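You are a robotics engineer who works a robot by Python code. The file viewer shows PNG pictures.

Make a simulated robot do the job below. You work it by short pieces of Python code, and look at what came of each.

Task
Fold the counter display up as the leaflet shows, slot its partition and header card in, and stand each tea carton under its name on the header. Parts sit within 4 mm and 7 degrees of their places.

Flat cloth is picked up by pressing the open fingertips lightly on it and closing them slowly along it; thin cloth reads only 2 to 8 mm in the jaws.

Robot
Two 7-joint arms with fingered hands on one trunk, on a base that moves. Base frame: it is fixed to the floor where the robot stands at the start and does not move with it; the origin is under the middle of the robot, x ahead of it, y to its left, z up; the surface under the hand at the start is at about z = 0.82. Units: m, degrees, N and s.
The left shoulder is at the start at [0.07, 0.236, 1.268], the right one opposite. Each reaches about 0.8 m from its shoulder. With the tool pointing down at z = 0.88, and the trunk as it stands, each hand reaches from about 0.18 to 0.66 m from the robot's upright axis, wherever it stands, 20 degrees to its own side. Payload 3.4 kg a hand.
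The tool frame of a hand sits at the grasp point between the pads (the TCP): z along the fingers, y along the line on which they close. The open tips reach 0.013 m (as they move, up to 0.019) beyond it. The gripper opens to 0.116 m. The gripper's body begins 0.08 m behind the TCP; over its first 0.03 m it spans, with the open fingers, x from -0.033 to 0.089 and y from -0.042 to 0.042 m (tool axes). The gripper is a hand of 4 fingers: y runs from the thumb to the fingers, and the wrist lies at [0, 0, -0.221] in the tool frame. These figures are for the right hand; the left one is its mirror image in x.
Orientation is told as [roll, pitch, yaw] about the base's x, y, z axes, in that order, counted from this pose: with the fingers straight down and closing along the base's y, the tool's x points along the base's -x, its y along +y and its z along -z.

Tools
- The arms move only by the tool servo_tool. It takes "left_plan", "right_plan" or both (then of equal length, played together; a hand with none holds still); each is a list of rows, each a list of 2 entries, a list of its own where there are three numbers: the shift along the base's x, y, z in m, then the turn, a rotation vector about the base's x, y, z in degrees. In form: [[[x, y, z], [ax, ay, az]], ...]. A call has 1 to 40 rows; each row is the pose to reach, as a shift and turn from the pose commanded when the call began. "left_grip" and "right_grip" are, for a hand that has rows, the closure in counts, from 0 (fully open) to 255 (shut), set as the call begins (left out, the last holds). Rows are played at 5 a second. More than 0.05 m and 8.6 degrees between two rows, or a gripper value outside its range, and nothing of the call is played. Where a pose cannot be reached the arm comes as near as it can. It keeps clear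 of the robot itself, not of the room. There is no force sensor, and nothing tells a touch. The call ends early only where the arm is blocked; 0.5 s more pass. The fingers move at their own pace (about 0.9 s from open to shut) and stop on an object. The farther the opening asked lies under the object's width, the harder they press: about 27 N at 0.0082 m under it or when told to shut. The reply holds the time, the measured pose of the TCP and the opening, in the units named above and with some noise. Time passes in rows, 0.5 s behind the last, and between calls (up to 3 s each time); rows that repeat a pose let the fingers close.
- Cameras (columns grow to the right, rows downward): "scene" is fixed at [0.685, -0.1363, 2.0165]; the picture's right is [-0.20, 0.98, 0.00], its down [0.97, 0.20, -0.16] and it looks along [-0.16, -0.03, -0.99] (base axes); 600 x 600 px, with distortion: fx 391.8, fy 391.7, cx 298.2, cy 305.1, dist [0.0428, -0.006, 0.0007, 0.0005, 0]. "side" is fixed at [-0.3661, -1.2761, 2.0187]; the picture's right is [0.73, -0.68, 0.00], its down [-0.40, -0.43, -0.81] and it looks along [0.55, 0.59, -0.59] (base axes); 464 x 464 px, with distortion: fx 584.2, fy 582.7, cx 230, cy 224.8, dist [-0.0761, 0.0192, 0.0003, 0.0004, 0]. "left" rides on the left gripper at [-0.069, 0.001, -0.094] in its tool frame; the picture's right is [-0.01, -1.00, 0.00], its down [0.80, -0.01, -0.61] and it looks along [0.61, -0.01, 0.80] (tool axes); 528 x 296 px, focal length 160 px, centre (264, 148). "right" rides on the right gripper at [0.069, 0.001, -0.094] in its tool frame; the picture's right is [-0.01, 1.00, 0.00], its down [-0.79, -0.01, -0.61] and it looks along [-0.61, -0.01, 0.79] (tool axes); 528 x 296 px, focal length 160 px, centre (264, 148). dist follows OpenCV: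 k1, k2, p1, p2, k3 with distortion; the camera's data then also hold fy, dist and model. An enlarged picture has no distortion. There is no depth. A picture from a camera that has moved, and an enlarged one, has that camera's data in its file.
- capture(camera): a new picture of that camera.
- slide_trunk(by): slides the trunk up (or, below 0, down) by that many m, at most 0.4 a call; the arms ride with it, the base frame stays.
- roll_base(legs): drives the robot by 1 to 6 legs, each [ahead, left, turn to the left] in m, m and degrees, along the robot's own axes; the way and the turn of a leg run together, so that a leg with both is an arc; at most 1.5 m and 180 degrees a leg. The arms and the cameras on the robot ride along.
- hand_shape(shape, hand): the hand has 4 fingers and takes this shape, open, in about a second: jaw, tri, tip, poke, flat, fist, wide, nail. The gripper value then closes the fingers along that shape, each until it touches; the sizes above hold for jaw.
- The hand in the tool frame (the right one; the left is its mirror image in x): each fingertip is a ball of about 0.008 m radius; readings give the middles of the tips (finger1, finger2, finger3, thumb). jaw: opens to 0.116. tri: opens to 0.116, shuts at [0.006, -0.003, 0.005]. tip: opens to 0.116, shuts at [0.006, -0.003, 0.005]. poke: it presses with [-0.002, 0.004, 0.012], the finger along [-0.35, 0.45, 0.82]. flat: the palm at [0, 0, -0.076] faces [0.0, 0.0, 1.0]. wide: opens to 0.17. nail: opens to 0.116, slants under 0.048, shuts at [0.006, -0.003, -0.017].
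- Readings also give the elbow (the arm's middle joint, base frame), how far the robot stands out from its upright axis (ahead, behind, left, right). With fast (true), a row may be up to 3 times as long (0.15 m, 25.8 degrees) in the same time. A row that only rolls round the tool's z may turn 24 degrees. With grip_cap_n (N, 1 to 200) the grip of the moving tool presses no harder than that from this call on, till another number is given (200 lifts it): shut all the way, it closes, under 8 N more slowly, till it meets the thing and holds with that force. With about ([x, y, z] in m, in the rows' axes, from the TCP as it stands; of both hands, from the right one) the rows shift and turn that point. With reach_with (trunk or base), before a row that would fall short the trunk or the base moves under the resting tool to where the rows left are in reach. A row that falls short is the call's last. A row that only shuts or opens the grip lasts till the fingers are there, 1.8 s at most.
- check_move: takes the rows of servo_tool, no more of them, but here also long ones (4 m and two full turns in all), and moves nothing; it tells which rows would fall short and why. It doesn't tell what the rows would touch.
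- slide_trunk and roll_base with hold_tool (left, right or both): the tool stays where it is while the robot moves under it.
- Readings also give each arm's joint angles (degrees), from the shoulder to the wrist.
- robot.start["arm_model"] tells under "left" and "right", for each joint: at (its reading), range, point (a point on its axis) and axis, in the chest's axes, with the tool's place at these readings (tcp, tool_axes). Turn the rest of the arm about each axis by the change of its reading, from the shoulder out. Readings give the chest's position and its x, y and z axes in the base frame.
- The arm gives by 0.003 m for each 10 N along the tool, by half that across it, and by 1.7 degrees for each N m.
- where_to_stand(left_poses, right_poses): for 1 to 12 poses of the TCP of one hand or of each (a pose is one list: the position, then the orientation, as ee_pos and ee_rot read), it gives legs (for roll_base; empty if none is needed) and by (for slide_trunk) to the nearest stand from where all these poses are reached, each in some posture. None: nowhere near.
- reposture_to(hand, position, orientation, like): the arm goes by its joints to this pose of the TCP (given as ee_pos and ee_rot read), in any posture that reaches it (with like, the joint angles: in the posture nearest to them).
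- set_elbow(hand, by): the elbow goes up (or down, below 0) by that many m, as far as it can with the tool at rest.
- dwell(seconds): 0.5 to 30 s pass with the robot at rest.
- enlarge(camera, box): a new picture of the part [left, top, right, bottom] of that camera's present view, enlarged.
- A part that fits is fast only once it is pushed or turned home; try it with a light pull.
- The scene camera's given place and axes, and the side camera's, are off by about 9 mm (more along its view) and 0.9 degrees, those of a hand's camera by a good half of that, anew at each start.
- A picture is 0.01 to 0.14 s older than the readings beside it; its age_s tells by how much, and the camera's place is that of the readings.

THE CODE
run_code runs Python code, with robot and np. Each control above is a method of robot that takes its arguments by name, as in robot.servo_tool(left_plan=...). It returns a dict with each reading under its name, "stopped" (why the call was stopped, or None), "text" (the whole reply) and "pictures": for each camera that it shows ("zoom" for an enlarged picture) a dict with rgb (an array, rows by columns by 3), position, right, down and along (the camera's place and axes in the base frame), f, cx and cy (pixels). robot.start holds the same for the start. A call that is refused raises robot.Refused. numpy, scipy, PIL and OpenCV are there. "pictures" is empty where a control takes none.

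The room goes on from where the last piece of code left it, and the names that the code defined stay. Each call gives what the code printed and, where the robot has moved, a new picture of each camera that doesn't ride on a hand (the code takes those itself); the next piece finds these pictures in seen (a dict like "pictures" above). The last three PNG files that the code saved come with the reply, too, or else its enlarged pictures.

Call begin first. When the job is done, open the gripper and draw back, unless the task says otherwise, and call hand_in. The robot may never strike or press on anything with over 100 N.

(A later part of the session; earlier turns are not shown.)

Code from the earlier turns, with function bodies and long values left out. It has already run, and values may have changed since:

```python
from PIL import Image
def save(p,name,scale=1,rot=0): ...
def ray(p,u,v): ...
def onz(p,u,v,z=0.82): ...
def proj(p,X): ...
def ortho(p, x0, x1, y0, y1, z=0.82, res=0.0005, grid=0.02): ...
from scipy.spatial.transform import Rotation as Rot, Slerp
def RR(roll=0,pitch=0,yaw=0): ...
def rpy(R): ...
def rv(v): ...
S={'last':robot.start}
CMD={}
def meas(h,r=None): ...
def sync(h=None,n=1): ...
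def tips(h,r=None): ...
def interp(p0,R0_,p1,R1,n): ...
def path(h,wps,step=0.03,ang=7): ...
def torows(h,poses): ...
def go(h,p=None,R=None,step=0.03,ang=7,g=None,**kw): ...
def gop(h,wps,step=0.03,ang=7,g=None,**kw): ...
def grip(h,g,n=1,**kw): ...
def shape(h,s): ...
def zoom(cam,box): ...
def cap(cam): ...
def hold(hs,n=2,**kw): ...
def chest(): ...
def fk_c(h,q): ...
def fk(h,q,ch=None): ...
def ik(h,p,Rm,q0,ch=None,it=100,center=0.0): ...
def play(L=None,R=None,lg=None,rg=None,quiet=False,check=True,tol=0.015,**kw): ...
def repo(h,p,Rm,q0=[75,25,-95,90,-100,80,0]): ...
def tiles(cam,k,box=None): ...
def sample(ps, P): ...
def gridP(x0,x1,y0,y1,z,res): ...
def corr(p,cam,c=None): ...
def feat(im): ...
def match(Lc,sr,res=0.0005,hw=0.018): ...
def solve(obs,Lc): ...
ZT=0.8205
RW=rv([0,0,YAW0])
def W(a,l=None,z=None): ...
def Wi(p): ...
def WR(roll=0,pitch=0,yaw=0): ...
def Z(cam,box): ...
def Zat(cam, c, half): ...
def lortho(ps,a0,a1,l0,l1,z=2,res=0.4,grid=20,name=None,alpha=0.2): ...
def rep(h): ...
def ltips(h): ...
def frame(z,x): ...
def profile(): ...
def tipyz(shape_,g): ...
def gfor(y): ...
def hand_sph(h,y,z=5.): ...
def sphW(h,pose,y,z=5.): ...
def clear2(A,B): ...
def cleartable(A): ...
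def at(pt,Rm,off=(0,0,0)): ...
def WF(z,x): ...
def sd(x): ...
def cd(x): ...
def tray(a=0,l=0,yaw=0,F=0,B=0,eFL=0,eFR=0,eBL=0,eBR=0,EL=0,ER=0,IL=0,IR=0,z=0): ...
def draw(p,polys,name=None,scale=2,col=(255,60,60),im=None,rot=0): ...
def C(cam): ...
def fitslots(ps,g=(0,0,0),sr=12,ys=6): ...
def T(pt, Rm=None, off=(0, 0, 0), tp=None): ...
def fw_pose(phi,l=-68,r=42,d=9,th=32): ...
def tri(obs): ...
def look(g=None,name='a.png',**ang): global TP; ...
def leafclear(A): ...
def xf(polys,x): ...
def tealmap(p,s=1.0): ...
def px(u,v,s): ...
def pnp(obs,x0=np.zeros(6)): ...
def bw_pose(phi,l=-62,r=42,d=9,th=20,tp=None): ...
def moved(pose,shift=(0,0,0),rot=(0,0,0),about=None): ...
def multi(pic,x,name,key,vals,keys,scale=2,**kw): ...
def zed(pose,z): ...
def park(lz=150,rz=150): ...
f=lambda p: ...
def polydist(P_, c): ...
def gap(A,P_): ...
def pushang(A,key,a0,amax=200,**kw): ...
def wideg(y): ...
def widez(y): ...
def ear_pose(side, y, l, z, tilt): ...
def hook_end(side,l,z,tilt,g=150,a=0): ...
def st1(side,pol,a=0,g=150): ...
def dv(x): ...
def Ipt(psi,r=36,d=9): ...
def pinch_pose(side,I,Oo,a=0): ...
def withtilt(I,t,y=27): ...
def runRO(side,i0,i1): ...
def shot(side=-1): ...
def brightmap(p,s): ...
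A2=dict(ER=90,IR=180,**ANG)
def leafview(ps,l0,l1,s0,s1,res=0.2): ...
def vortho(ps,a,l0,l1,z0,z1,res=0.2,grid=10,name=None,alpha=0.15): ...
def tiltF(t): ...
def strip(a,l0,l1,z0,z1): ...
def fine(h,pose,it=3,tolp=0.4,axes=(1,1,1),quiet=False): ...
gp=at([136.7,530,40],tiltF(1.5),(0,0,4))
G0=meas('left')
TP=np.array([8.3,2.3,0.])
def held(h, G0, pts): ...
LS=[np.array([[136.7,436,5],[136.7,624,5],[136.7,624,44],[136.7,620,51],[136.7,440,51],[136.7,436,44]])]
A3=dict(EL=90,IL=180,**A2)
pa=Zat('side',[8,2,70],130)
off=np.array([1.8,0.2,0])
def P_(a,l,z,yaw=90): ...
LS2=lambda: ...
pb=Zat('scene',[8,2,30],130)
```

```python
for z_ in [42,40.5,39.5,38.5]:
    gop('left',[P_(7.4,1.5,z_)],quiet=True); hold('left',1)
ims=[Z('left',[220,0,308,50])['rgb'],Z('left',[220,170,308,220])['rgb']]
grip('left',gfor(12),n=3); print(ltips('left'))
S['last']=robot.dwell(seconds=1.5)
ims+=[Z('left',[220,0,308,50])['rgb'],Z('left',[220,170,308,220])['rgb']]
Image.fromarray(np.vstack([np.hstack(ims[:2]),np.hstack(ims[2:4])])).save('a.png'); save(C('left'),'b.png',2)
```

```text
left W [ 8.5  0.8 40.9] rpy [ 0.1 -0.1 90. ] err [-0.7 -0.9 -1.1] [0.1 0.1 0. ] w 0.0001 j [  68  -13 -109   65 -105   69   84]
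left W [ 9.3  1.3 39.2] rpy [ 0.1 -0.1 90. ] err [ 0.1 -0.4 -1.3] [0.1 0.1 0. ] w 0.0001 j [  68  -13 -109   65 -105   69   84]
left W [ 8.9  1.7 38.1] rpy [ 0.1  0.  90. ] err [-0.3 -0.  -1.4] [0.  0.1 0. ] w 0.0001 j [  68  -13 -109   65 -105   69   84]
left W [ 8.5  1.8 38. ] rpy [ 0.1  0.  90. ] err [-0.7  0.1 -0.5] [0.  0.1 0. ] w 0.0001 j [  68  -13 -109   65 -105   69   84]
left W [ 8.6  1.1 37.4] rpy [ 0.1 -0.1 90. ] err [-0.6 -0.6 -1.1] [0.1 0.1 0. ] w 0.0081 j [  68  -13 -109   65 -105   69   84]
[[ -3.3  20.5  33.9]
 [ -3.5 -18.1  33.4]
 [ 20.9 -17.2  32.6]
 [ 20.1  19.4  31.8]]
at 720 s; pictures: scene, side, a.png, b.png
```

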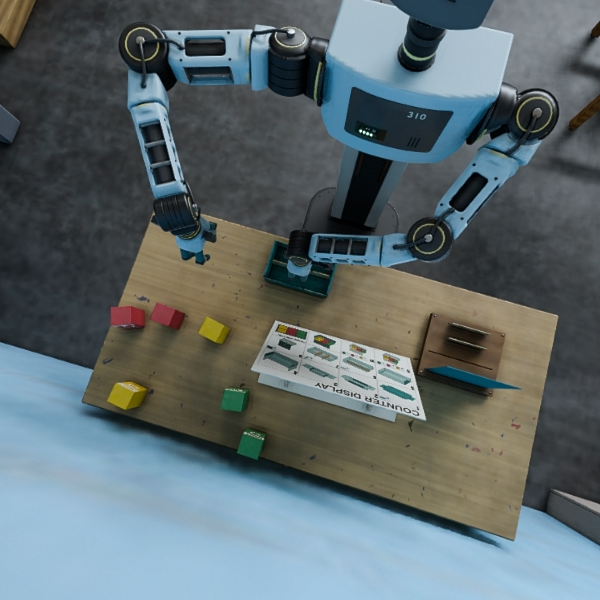

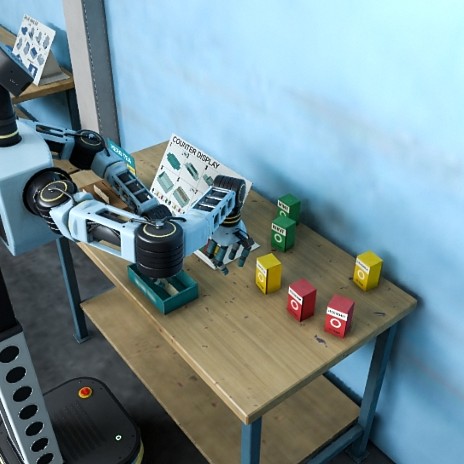

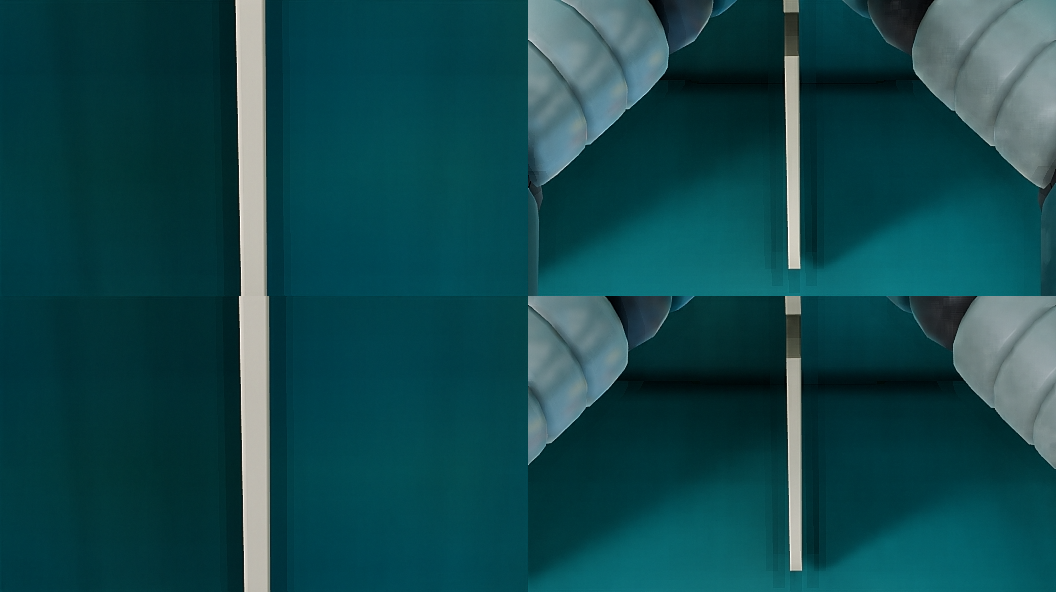

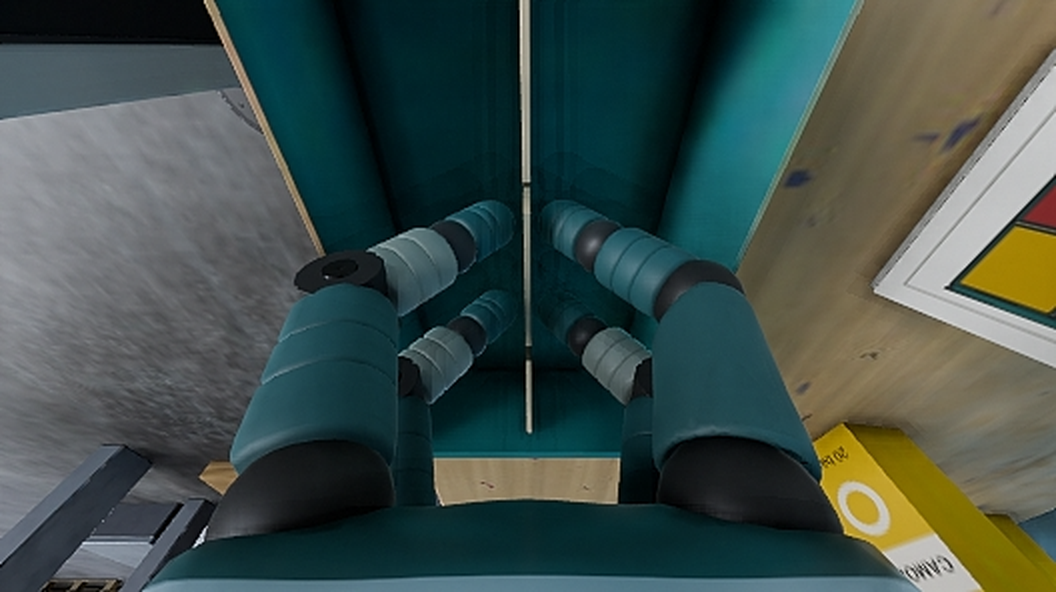

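```python
grip('left',gfor(18),n=2,quiet=True)
gop('left',[P_(7.4,1.5,75)],step=0.005); gop('left',[P_(7.4,1.5,130)],step=0.015)
gop('left',[(W(20,300,140),tiltF(0))],step=0.03,g=gfor(12)); hold('left',1,quiet=True)
ps=Zat('scene',[8,2,30],125); lortho(ps,-65,85,-115,115,z=47,res=0.2,grid=10,name='a.png',alpha=0.12)
gp=at([86.7,530.2,41],tiltF(0),(0,0,4))
gop('left',[moved(gp,(0,0,70))]); gop('left',[moved(gp,(0,0,22))],step=0.01); fine('left',moved(gp,(0,0,22)),it=2)
gop('left',[moved(CMD['left'],(0,0,-22))],step=0.005); hold('left',1)
grip('left',255,n=4,grip_cap_n=15); G0=meas('left'); print(ltips('left'))
gop('left',[moved(CMD['left'],(0,0,30))],step=0.004)
gop('left',[moved(CMD['left'],(-10,0,40)),moved(CMD['left'],(-70,-60,70))],step=0.012); hold('left',1)
save(C('left'),'b.png',2)
```

```text
left W [ 8.1  2.1 73.6] rpy [ 0.1 -0.1 90. ] err [-1.1  0.4 -1.4] [0.1 0.1 0. ] w 0.0201 j [  72  -11 -107   71 -103   72   86]
left W [  9.2   1.  129.6] rpy [ 0.  -0.1 90. ] err [ 0.  -0.7 -0.4] [ 0.1 -0.   0. ] w 0.0201 j [  78   -9 -102   78 -100   78   88]
left W [ 20.3 300.  140. ] rpy [ 0.1  0.  90. ] err [0.3 0.  0. ] [0.  0.1 0. ] w 0.0087 j [  86   51 -110  120 -104   71   71]
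left W [ 85.6 534.  114.1] rpy [ 0.1  0.1 89.9] err [-1.1  3.8 -0.9] [-0.1  0.1 -0.1] w 0.0087 j [  83   71 -108   94  -94   65   23]
left W [ 84.8 533.   66. ] rpy [ 0.1  0.1 90. ] err [-1.9  2.8 -1. ] [-0.1  0.1 -0. ] w 0.0087 j [  81   66 -114   88  -93   57   23]
fine left [ 87.3 532.   67.5] res [0.6 1.8 0.5] [-0.1  0.1 -0. ]
left W [ 86.4 530.9  47. ] rpy [ 0.1  0.1 90. ] err [-2.2  1.  -0.2] [-0.1  0.2 -0. ] w 0.0087 j [  78   64 -114   85  -93   55   22]
left W [ 86.3 530.8  46.9] rpy [ 0.1  0.  90. ] err [-2.3  0.9 -0.3] [-0.   0.2 -0. ] w 0.0087 j [  78   64 -114   85  -93   55   22]
left W [ 86.3 530.9  46.8] rpy [ 0.1  0.1 90. ] err [-2.3  1.  -0.4] [-0.1  0.2 -0. ] w 0.0 j [  78   64 -114   85  -93   55   22]
[[ 80.8 550.   43.3]
 [ 79.6 511.8  42.7]
 [ 92.3 511.7  42.6]
 [ 92.3 550.1  43.5]]
left W [ 88.5 531.3  75.9] rpy [ 0.1  0.  90. ] err [-0.1  1.4 -1.3] [-0.   0.2 -0. ] w 0.0 j [  81   67 -113   89  -93   59   23]
left W [ 18.2 469.3 145.4] rpy [ 0.  0. 90.] err [-0.4 -0.5 -1.8] [ 0.   0.1 -0. ] w 0.0 j [  87   80 -110  118 -102   71   40]
left W [ 18.3 469.2 145.2] rpy [ 0.1  0.  90. ] err [-0.3 -0.6 -2. ] [-0.   0.2 -0. ] w 0.0 j [  87   80 -110  118 -102   71   40]
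at 742 s; pictures: scene, side, a.png, b.png
```

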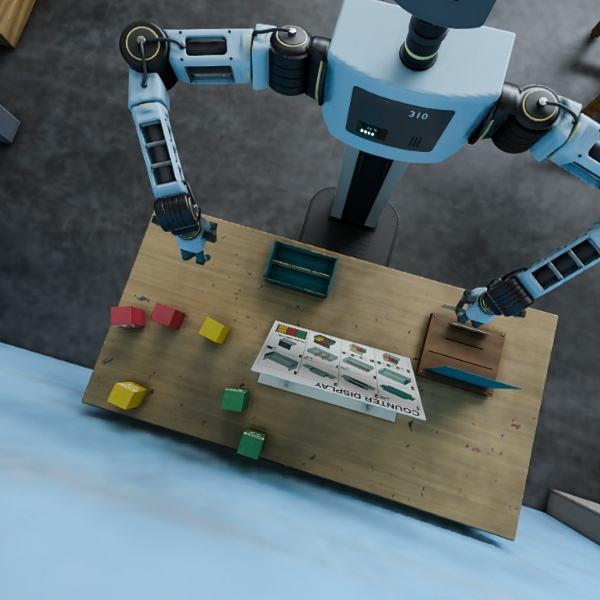

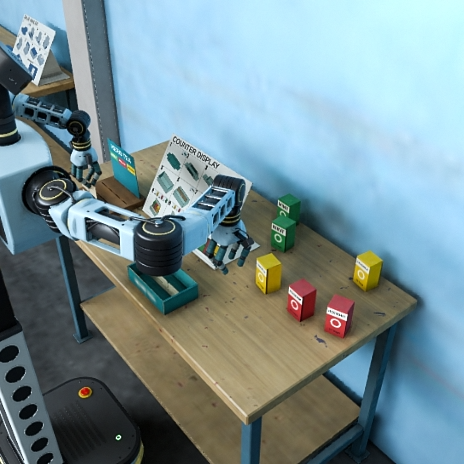

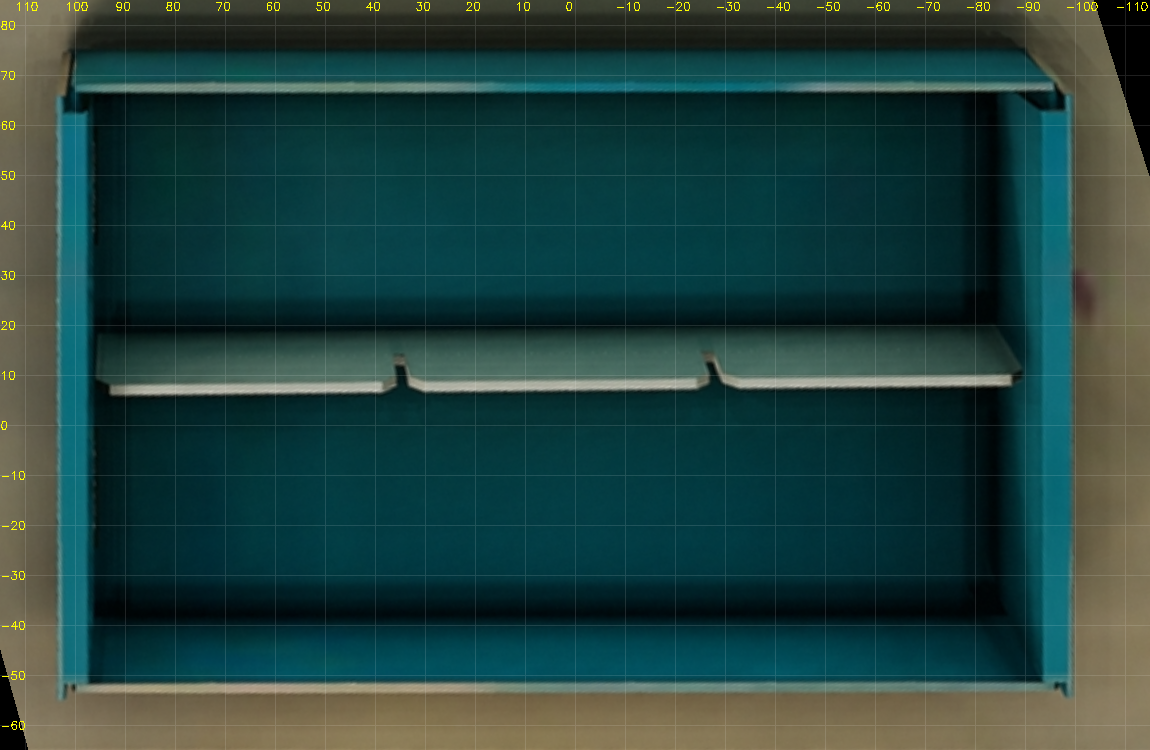

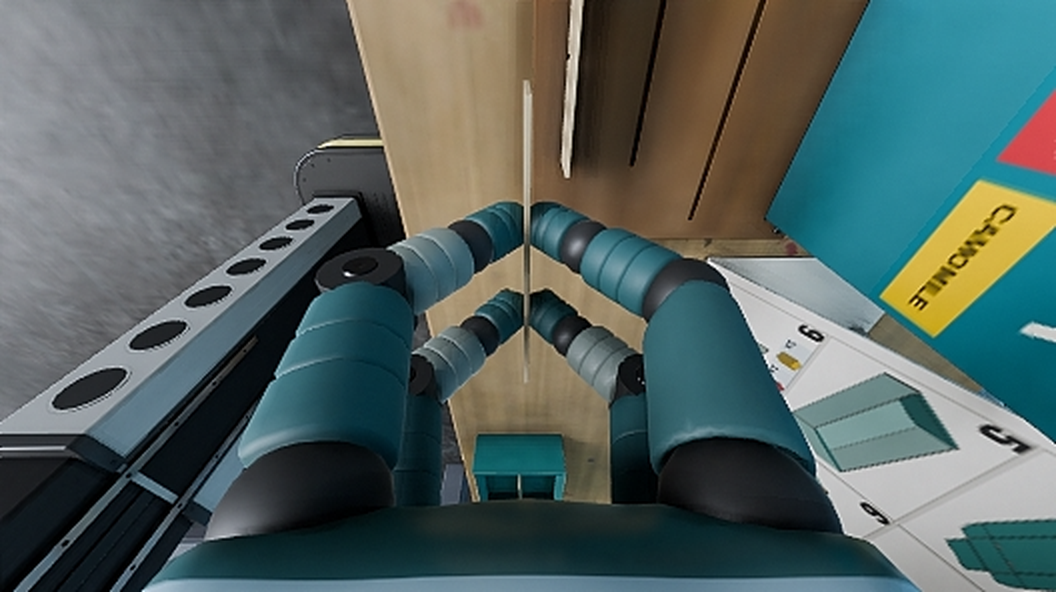

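```python
gop('right',[(W(8,-200,130),WR(0,-15,90)),(W(8,-165,80),WR(0,-15,90))],g=0)
off=np.array([0.,0,0])
gop('left',[P_(9,250,140,30),P_(9,-28.3,125,0)],step=0.025); gop('left',[P_(9,-28.3,97,0)],step=0.006); hold(['left','right'],2)
CS=[np.array([[86.7,474.4,5],[86.7,529.2,5],[86.7,529.2,28],[86.7,531.4,28],[86.7,531.4,5],[86.7,586.2,5],[86.7,586.2,51],[86.7,474.4,51]])]
LSm=[np.array([[7.4,96.8,2],[9.1,-90.8,2],[9.1,-90.8,48],[7.4,96.8,48]])]+[np.array([[a_,l_+d,z_] for d,z_ in[(-4,48),(-1.2,42),(-1.2,25),(1.2,25),(1.2,42),(4,48)]]) for a_,l_ in[(7.9,34.2),(8.5,-28.3)]]
def views(c):
    m=held('left',G0,CS)+LSm
    pr=Zat('right',c,45); pl=Zat('left',c,35)
    draw(pr,m,'a.png'); draw(pl,m,'b.png'); save(pr,'c.png',2); return pr,pl
pr,pl=views([8.5,-28.3,52])
```

```text
right W [   9.4 -165.2   79.7] rpy [  0.  -14.7  89.9] err [ 1.4 -0.2 -0.3] [-0.3  0.  -0.1] w 0.1148 j [  86   77 -122  113  -92   48   33]
left W [  8.6 -26.9 125.1] rpy [-0.1  0.1  0.1] err [-0.4  1.4  0.1] [-0.1  0.1  0.1] w 0.0 j [  78  -15 -104   69  -97   75   -4]
left W [  9.  -28.8  95. ] rpy [-0.1  0.1  0.1] err [ 0.  -0.5 -2. ] [-0.1  0.1  0.1] w 0.0 j [  75  -17 -107   65  -99   73   -5]
left W [  8.9 -28.7  95. ] rpy [-0.1  0.1  0.1] err [-0.1 -0.4 -2. ] [-0.1  0.1  0.1] w 0.0 j [  75  -17 -107   65  -99   73   -5]
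right W [   8.8 -165.7   80.2] rpy [  0.  -14.8  90.1] err [ 0.8 -0.7  0.2] [-0.2 -0.   0.1] w 0.1148 j [  85   77 -121  113  -93   49   34]
at 753 s; pictures: scene, side, a.png, b.png, c.png
```

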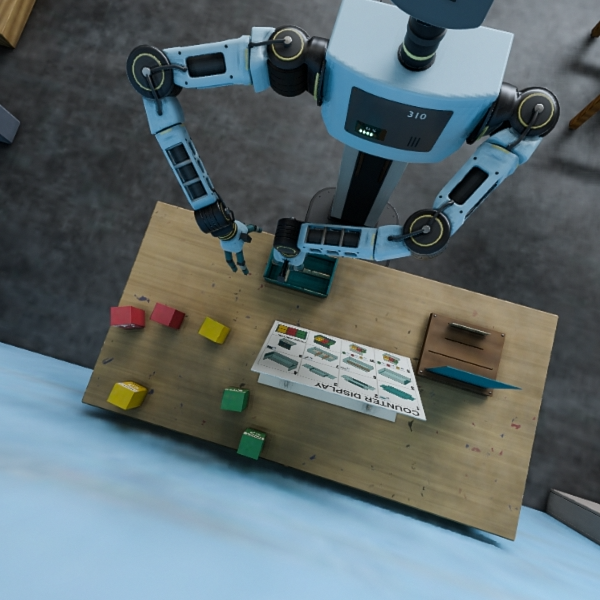

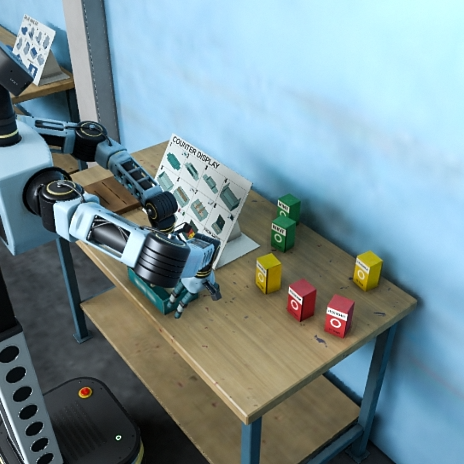

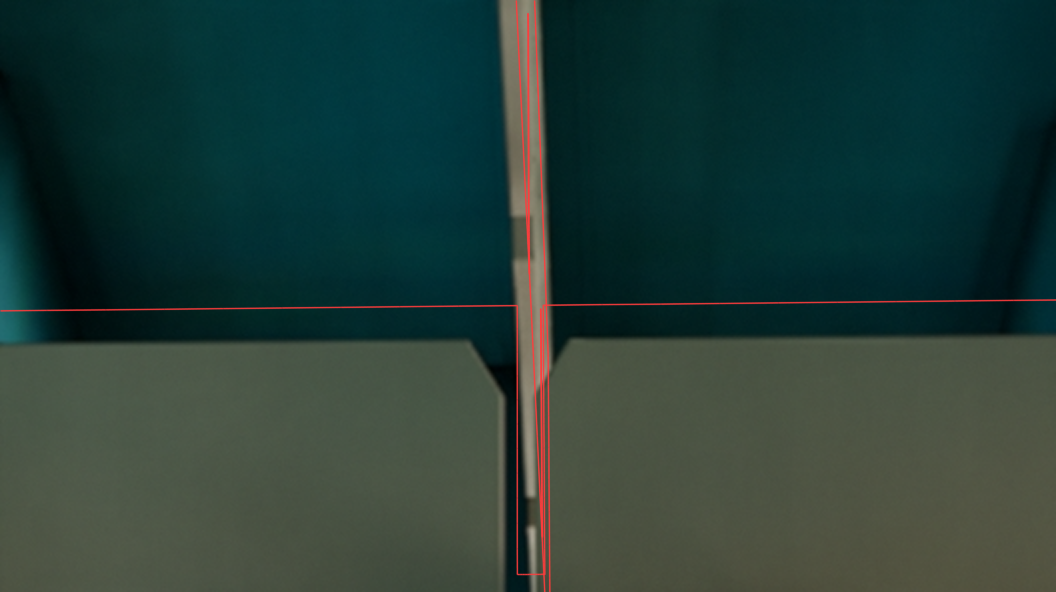

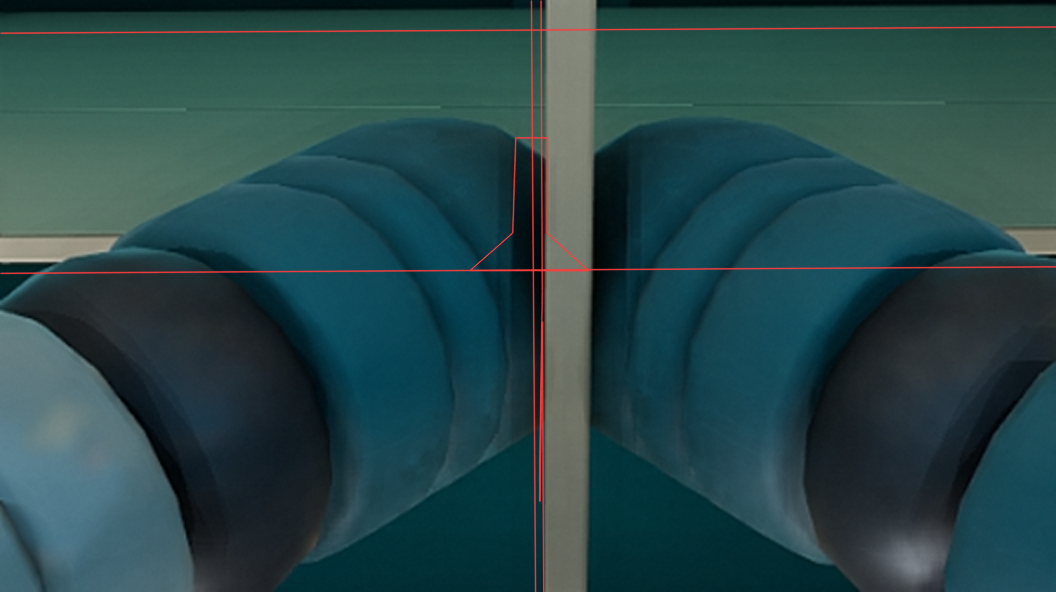

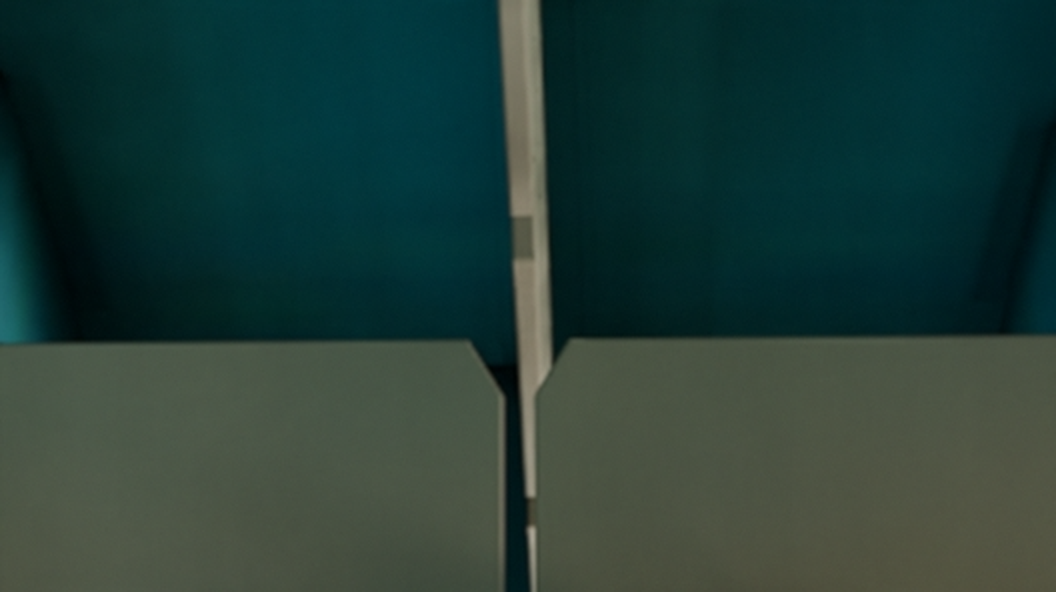

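```python
p=Z('left',[132,0,396,148])
im=vortho(p,8.2,-100,60,20,70,res=0.15,alpha=0.12)
ps=Zat('scene',[8,-10,50],80)
im2=lortho(ps,-20,75,-100,60,z=48,res=0.15,grid=10,alpha=0.12)
Image.fromarray(np.vstack([im,im2])).save('a.png')
o,d=ray(pl,*px(570,100,2)); zt=Wi(meas('left')[0])[2]+4.2; print(Wi(o+d*((ZT+zt/1000-o[2])/d[2])))
o,d=ray(pl,*px(566,560,2)); print(Wi(o+d*((ZT+zt/1000-o[2])/d[2])))
draw(ps,held('left',G0,CS)+LSm,'b.png',scale=1.6,rot=2);
```

```text
[ 40.1949 -30.5738  99.2   ]
[ 17.7749 -30.5044  99.2   ]
at 753 s; pictures: a.png, b.png
```

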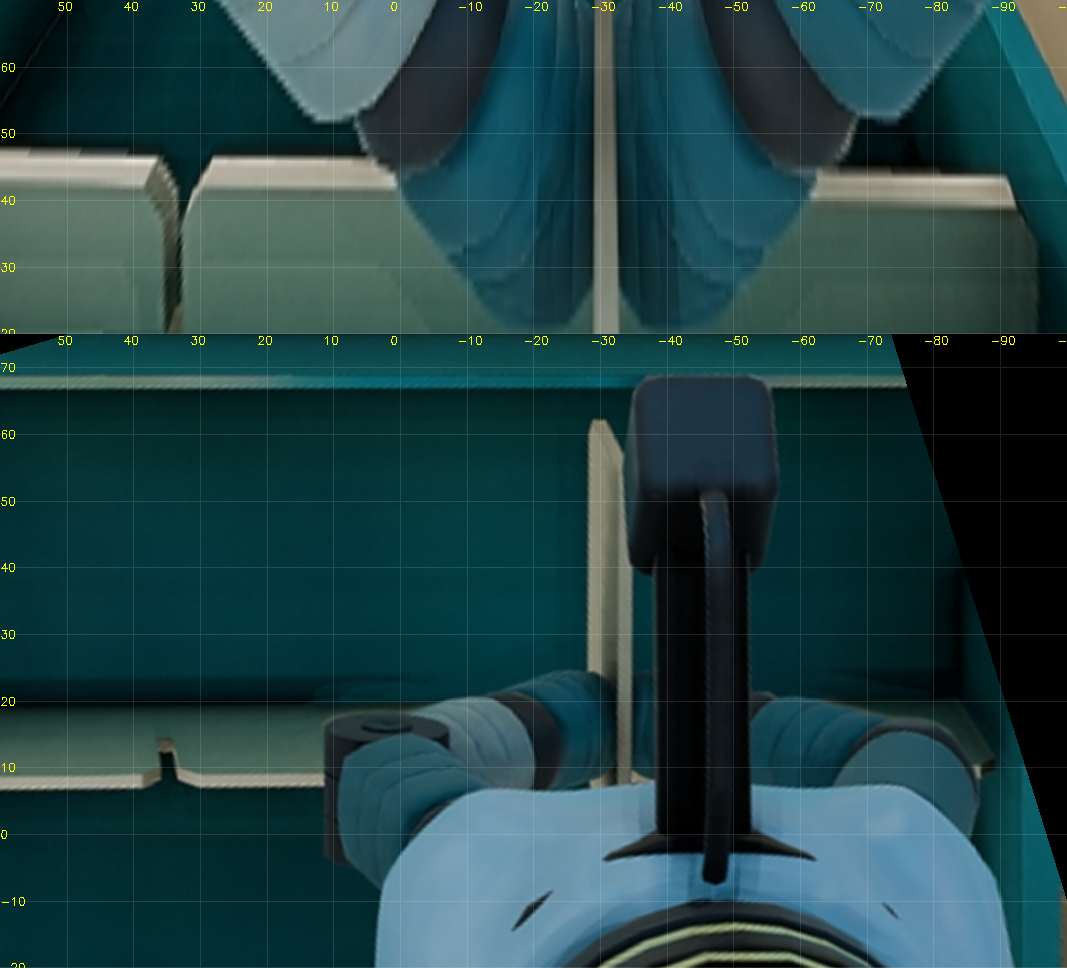

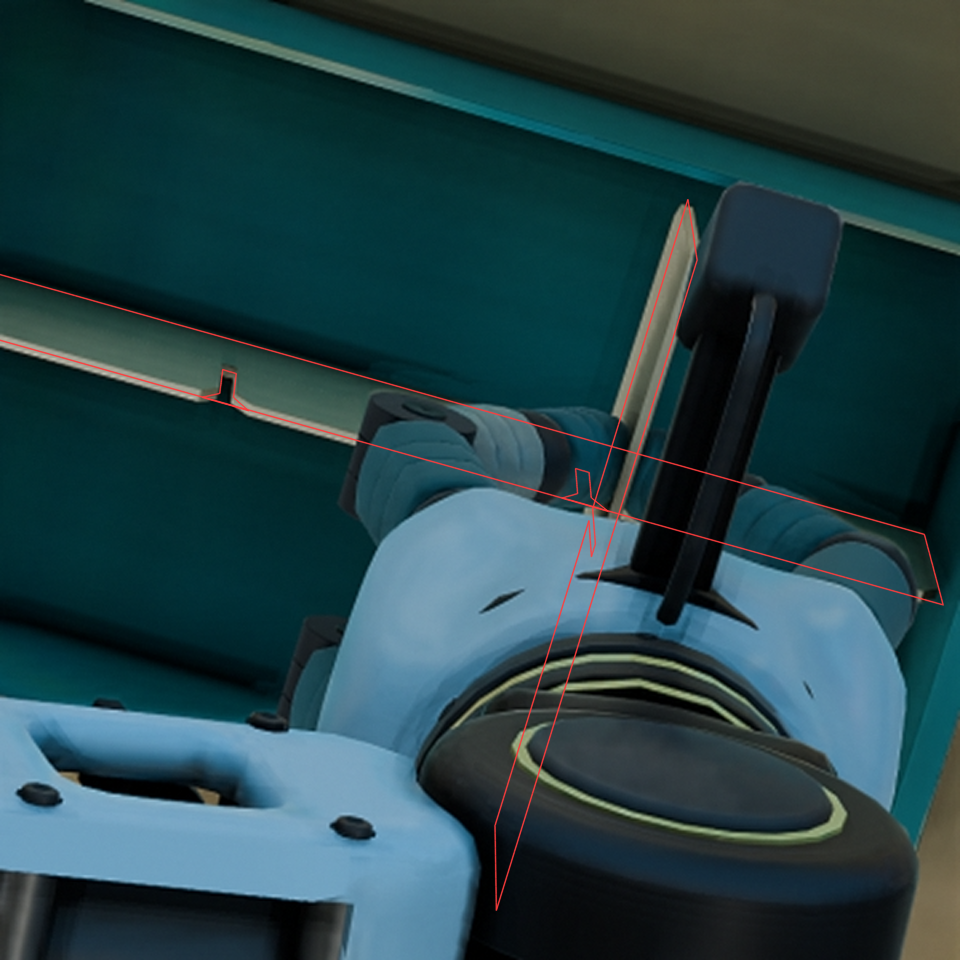

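```python
ims=[]
for z_ in [86,78,66]:
    gop('left',[P_(9,-28.3,z_,0.4)],step=0.002); hold('left',1,quiet=True)
    ims.append(Zat('right',[8.5,-28.3,45],60)['rgb'])
ims.append(Zat('left',[8.5,-10,45],90)['rgb'])
Image.fromarray(np.vstack([np.hstack(ims[:2]),np.hstack(ims[2:4])])).save('a.png')
ps=Zat('scene',[8,0,50],120); draw(ps,held('left',G0,CS)+LSm,'b.png',scale=1.6,rot=2);
```

```text
left W [  8.3 -28.4  84.3] rpy [-0.1  0.1  0.1] err [-0.7 -0.1 -1.7] [-0.1  0.1 -0.3] w 0.0 j [  74  -17 -108   64  -99   72   -6]
left W [  9.  -27.6  75.1] rpy [-0.1  0.1  0.2] err [ 0.   0.7 -2.9] [-0.1  0.1 -0.2] w 0.0 j [  72  -18 -108   62  -99   71   -6]
left W [  8.1 -26.6  65.9] rpy [-0.1  0.1  0.1] err [-0.9  1.7 -0.1] [-0.1  0.1 -0.3] w 0.0 j [  71  -18 -109   61 -100   70   -7]
at 758 s; pictures: scene, side, a.png, b.png
```

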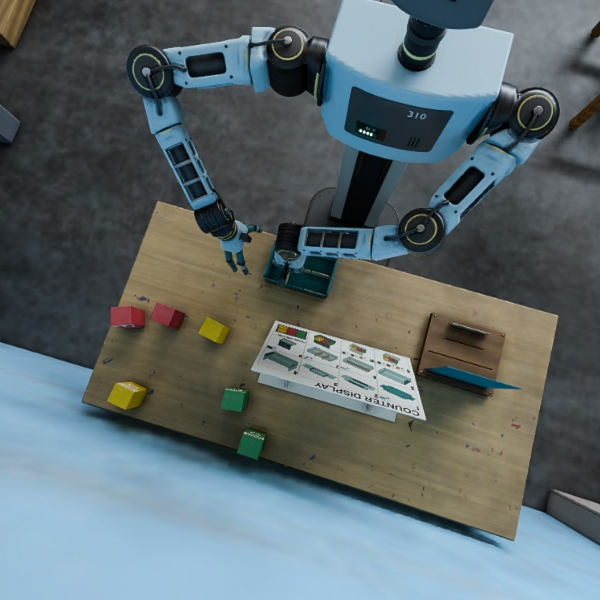

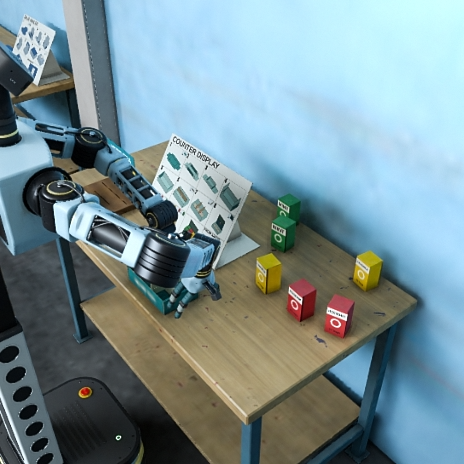

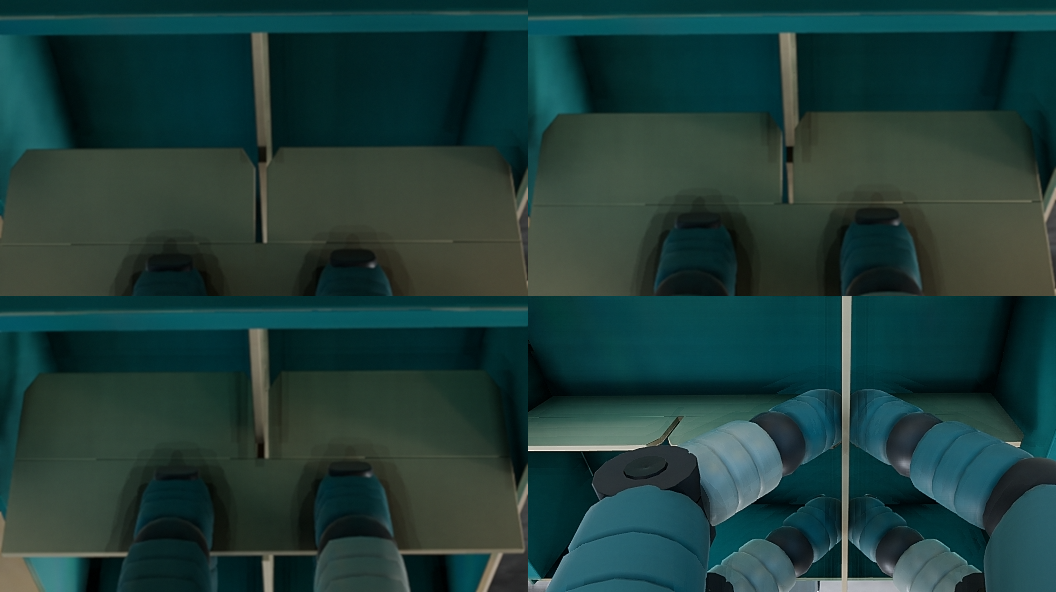

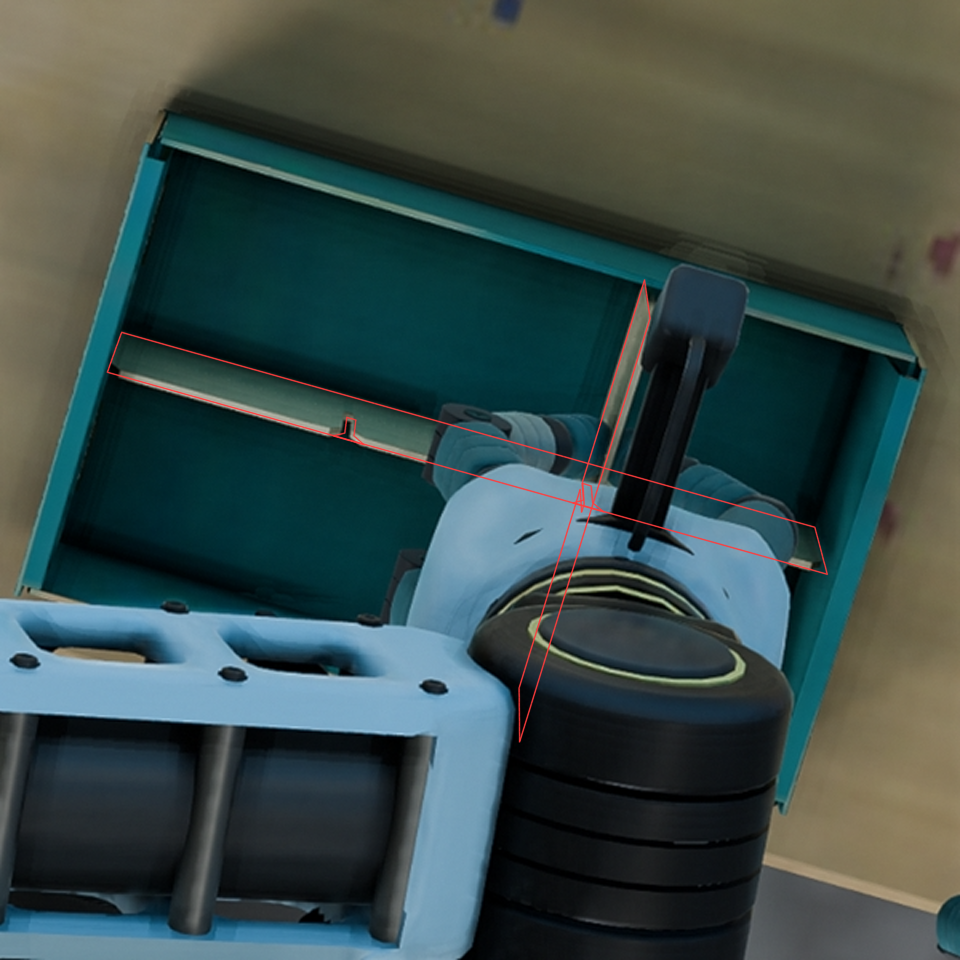

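```python
ims=[]
for z_ in [50,45,43,41.5]:
    gop('left',[P_(9,-28.3,z_,0.4)],step=0.002); hold('left',1,quiet=True)
    ims.append(Zat('right',[8.5,-28.3,40],45)['rgb'])
Image.fromarray(np.vstack([np.hstack(ims[:2]),np.hstack(ims[2:4])])).save('a.png')
```

```text
left W [  7.7 -27.6  48.5] rpy [-0.1  0.1  0.1] err [-1.3  0.7 -1.5] [-0.1  0.1 -0.3] w 0.0 j [  69  -19 -110   57 -101   68   -8]
left W [  8.  -28.   43.6] rpy [-0.1  0.1  0.1] err [-1.   0.3 -1.4] [-0.1  0.1 -0.3] w 0.0 j [  68  -20 -111   56 -101   68   -8]
left W [  8.8 -27.   41.3] rpy [-0.1  0.1  0.1] err [-0.2  1.3 -1.7] [-0.1  0.1 -0.3] w 0.0 j [  68  -20 -111   56 -101   68   -9]
left W [  8.7 -28.3  42.7] rpy [-0.1  0.1  0.1] err [-0.3  0.   1.2] [-0.1  0.1 -0.3] w 0.0 j [  68  -20 -111   56 -101   68   -9]
at 764 s; pictures: scene, side, a.png
```

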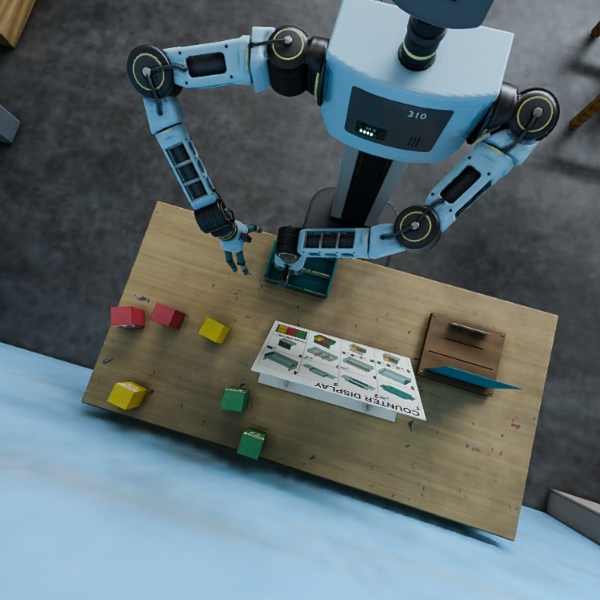

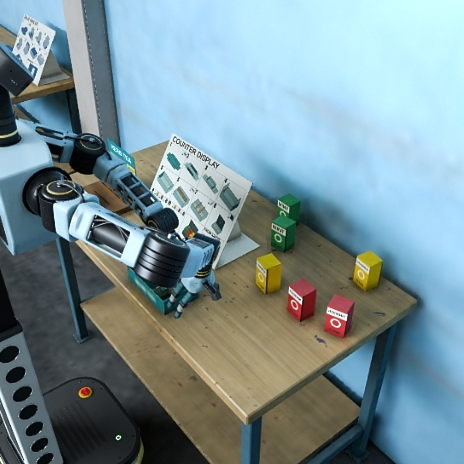

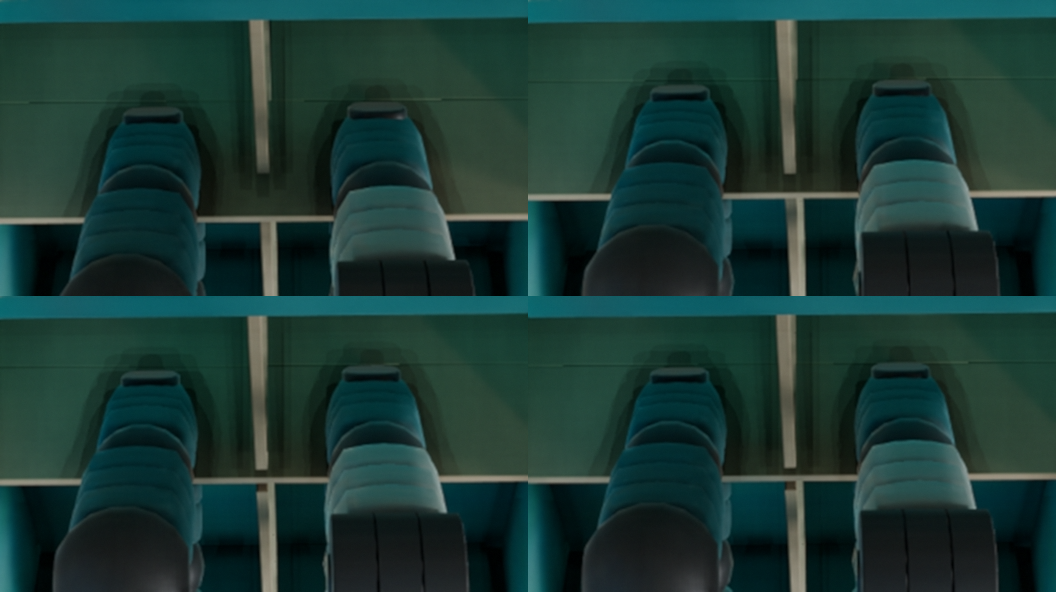

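```python
gop('left',[P_(9,-28.3,40.5,0.4)]); gop('left',[P_(9,-28.3,42,0.4)],quiet=True)
grip('left',gfor(15),n=3,quiet=True)
gop('left',[P_(9,-28.3,80,0.4)],step=0.006); gop('left',[P_(9,-28.3,130,0.4)],step=0.015)
gop('left',[(W(20,300,140),tiltF(0))],step=0.03,g=gfor(12)); hold('left',1,quiet=True)
ps=Zat('scene',[8,2,30],125); lortho(ps,-65,85,-115,115,z=47,res=0.2,grid=10,name='a.png',alpha=0.12)
gp=at([42,530.2,41],tiltF(0),(0,0,4))
gop('left',[moved(gp,(0,0,70))]); gop('left',[moved(gp,(0,0,22))],step=0.01); hold('left',1)
gop('left',[gp],step=0.005); hold('left',1)
grip('left',255,n=4,grip_cap_n=15); G0=CMD['left']; print(ltips('left'))
gop('left',[moved(CMD['left'],(0,0,30))],step=0.004)
gop('left',[moved(CMD['left'],(-10,0,40)),moved(CMD['left'],(-30,-60,70))],step=0.012); hold('left',1,quiet=True)
save(C('left'),'b.png',2)
```

```text
left W [  8.8 -28.1  42.5] rpy [-0.1  0.   0.1] err [-0.2  0.2  2. ] [-0.1 -0.  -0.3] w 0.0 j [  68  -20 -111   56 -101   68   -9]
left W [  8.9 -28.1  77.1] rpy [-0.1  0.   0.1] err [-0.1  0.2 -2.9] [-0.1 -0.  -0.3] w 0.0141 j [  73  -18 -108   63  -99   71   -6]
left W [  7.8 -27.7 128.2] rpy [-0.2  0.   0.1] err [-1.2  0.6 -1.8] [-0.2 -0.  -0.3] w 0.0141 j [  79  -15 -104   70  -97   76   -3]
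left W [ 20.  300.3 138. ] rpy [-0.1 -0.2 89.8] err [-0.   0.3 -2. ] [ 0.2 -0.1 -0.2] w 0.0075 j [  84   52 -107  120 -105   73   71]
left W [ 40.6 532.8 111.7] rpy [-0.2 -0.1 89.8] err [-1.4  2.6 -3.3] [ 0.1 -0.2 -0.2] w 0.0075 j [  80   80 -107  104  -99   65   27]
left W [ 39.9 529.7  66.4] rpy [-0.2 -0.1 89.8] err [-2.1 -0.5 -0.6] [ 0.1 -0.2 -0.2] w 0.0075 j [  82   75 -116  100  -99   57   28]
left W [ 40.  529.6  66.4] rpy [-0.2 -0.1 89.8] err [-2.  -0.6 -0.6] [ 0.1 -0.2 -0.2] w 0.0075 j [  82   75 -116  100  -99   57   28]
left W [ 40.5 530.7  43.6] rpy [-0.2 -0.1 89.8] err [-1.5  0.5 -1.4] [ 0.1 -0.2 -0.2] w 0.0075 j [  79   72 -117   96  -99   53   28]
left W [ 40.6 530.7  43.3] rpy [-0.2 -0.1 89.8] err [-1.4  0.5 -1.7] [ 0.1 -0.2 -0.2] w 0.0075 j [  79   72 -117   96  -99   53   28]
left W [ 40.6 530.7  43.3] rpy [-0.2 -0.1 89.8] err [-1.4  0.5 -1.7] [ 0.1 -0.2 -0.2] w 0.0002 j [  79   72 -117   96  -99   53   28]
[[ 34.1 549.9  39.8]
 [ 34.4 512.3  39.1]
 [ 46.6 512.   39.4]
 [ 46.3 549.6  39.5]]
left W [ 42.1 531.5  74.2] rpy [-0.2 -0.1 89.8] err [ 0.1  1.3 -0.8] [ 0.1 -0.2 -0.2] w 0.0002 j [  82   75 -115  100  -99   58   27]
left W [ 11.5 472.1 142.7] rpy [-0.3 -0.2 89.8] err [-0.5  1.9 -2.3] [ 0.2 -0.3 -0.2] w 0.0002 j [  87   82 -109  120 -102   71   40]
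at 786 s; pictures: scene, side, a.png, b.png
```

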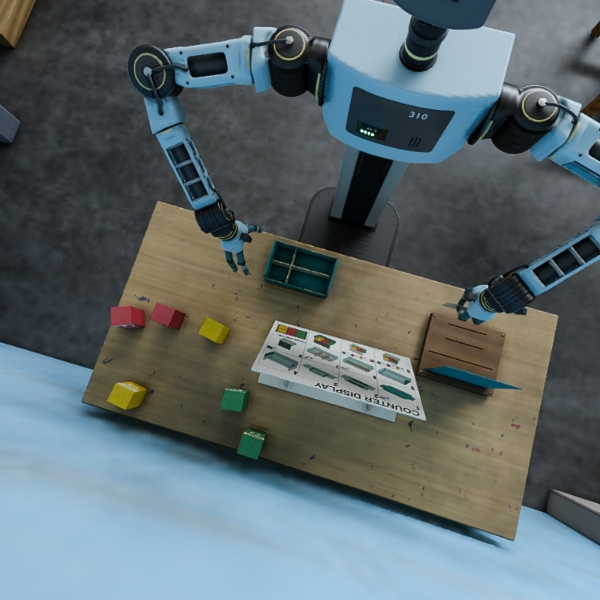

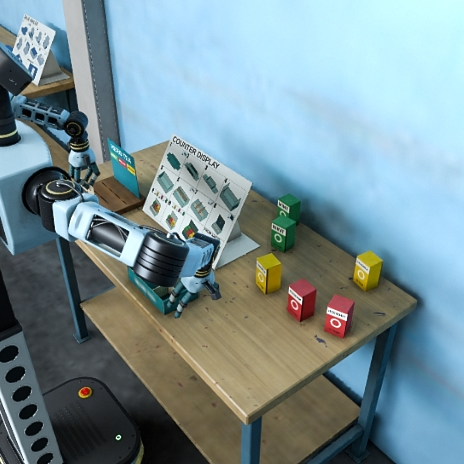

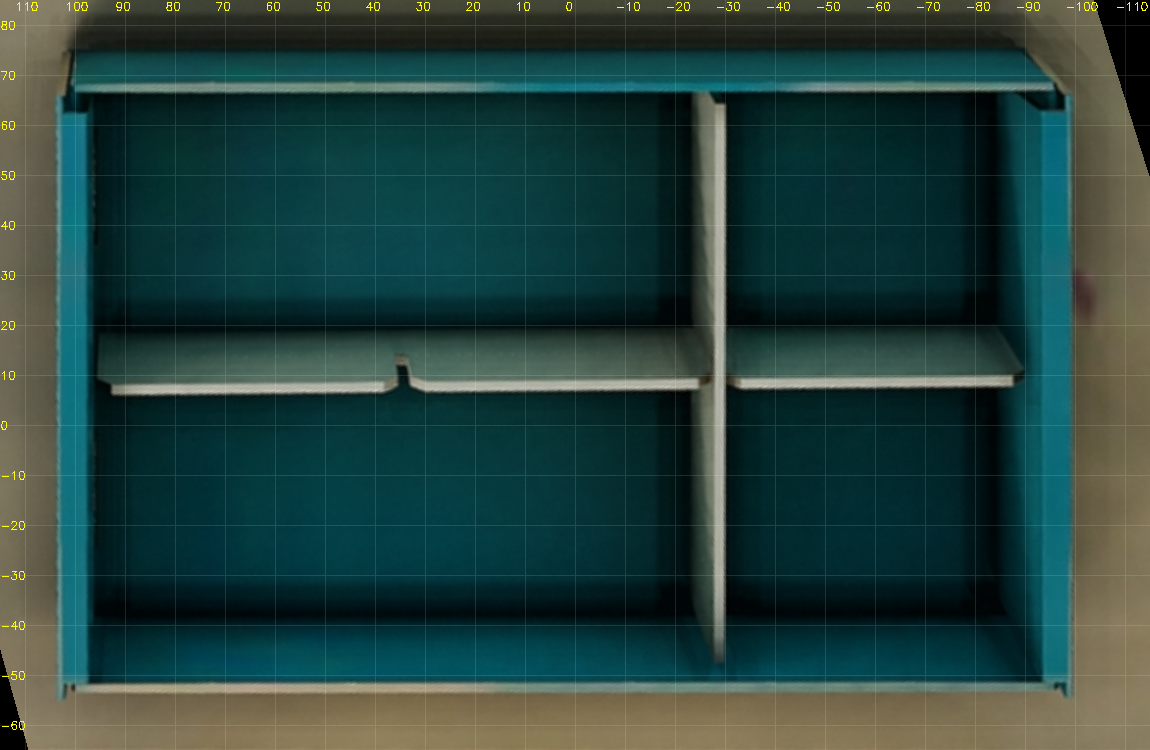

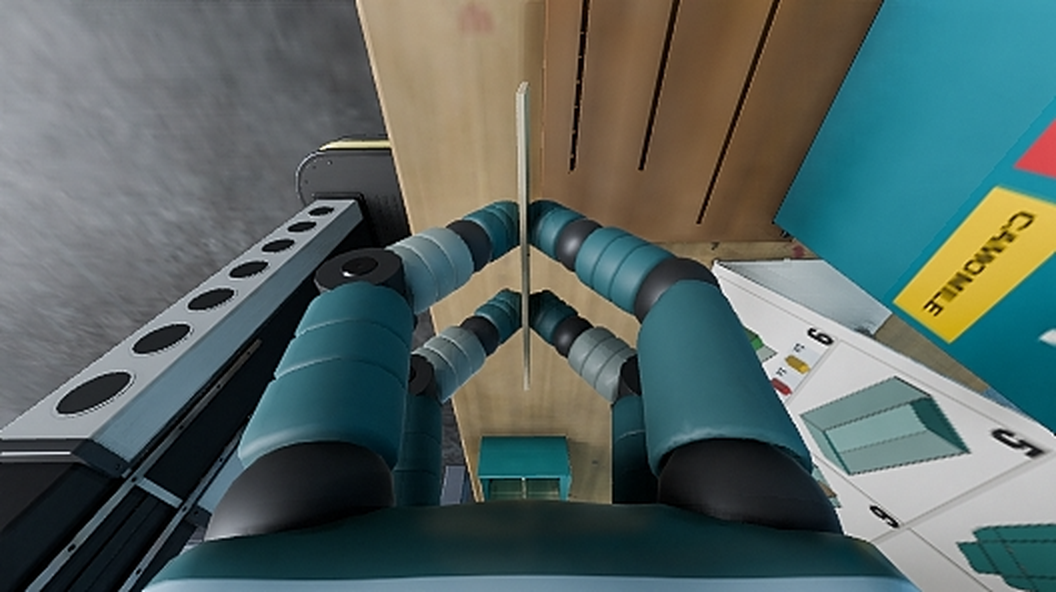

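```python
gop('right',[(W(8,-125,85),WR(0,-15,90))])
gop('left',[P_(8.5,250,140,30),P_(8.5,33.8,125,0)],step=0.025); gop('left',[P_(8.5,33.8,95,0)],step=0.006); hold(['left','right'],2)
pr=Zat('right',[8,34,52],45); save(pr,'a.png',2)
ps=Zat('scene',[8,34,50],70)
Image.fromarray(np.hstack([lortho(ps,-10,75,5,65,z=z_,res=0.12,grid=10,alpha=0.12) for z_ in (48,99)])).save('b.png')
save(Z('left',[198,30,330,104]),'c.png',2)
```

```text
right W [   8.1 -124.1   85. ] rpy [  0.1 -14.7  90. ] err [0.1 0.9 0. ] [-0.3  0.1  0. ] w 0.1148 j [  84   72 -120  116  -97   48   43]
left W [  7.7  33.9 123.8] rpy [-0.  -0.2  0.1] err [-0.8  0.1 -1.2] [ 0.  -0.2  0.1] w 0.0002 j [  78   -2 -104   85 -101   75    0]
left W [ 7.  33.2 95.1] rpy [-0.  -0.2  0.1] err [-1.5 -0.6  0.1] [ 0.  -0.2  0.1] w 0.0002 j [  76   -3 -107   82 -103   72   -1]
left W [ 7.1 33.3 95.2] rpy [-0.  -0.2  0.1] err [-1.4 -0.5  0.2] [ 0.  -0.2  0.1] w 0.0002 j [  76   -3 -107   82 -103   72   -1]
right W [   8.1 -124.4   84.7] rpy [  0.1 -14.8  89.9] err [ 0.1  0.6 -0.3] [-0.2  0.1 -0.1] w 0.1148 j [  84   72 -120  116  -97   48   43]
at 793 s; pictures: scene, side, a.png, b.png, c.png
```

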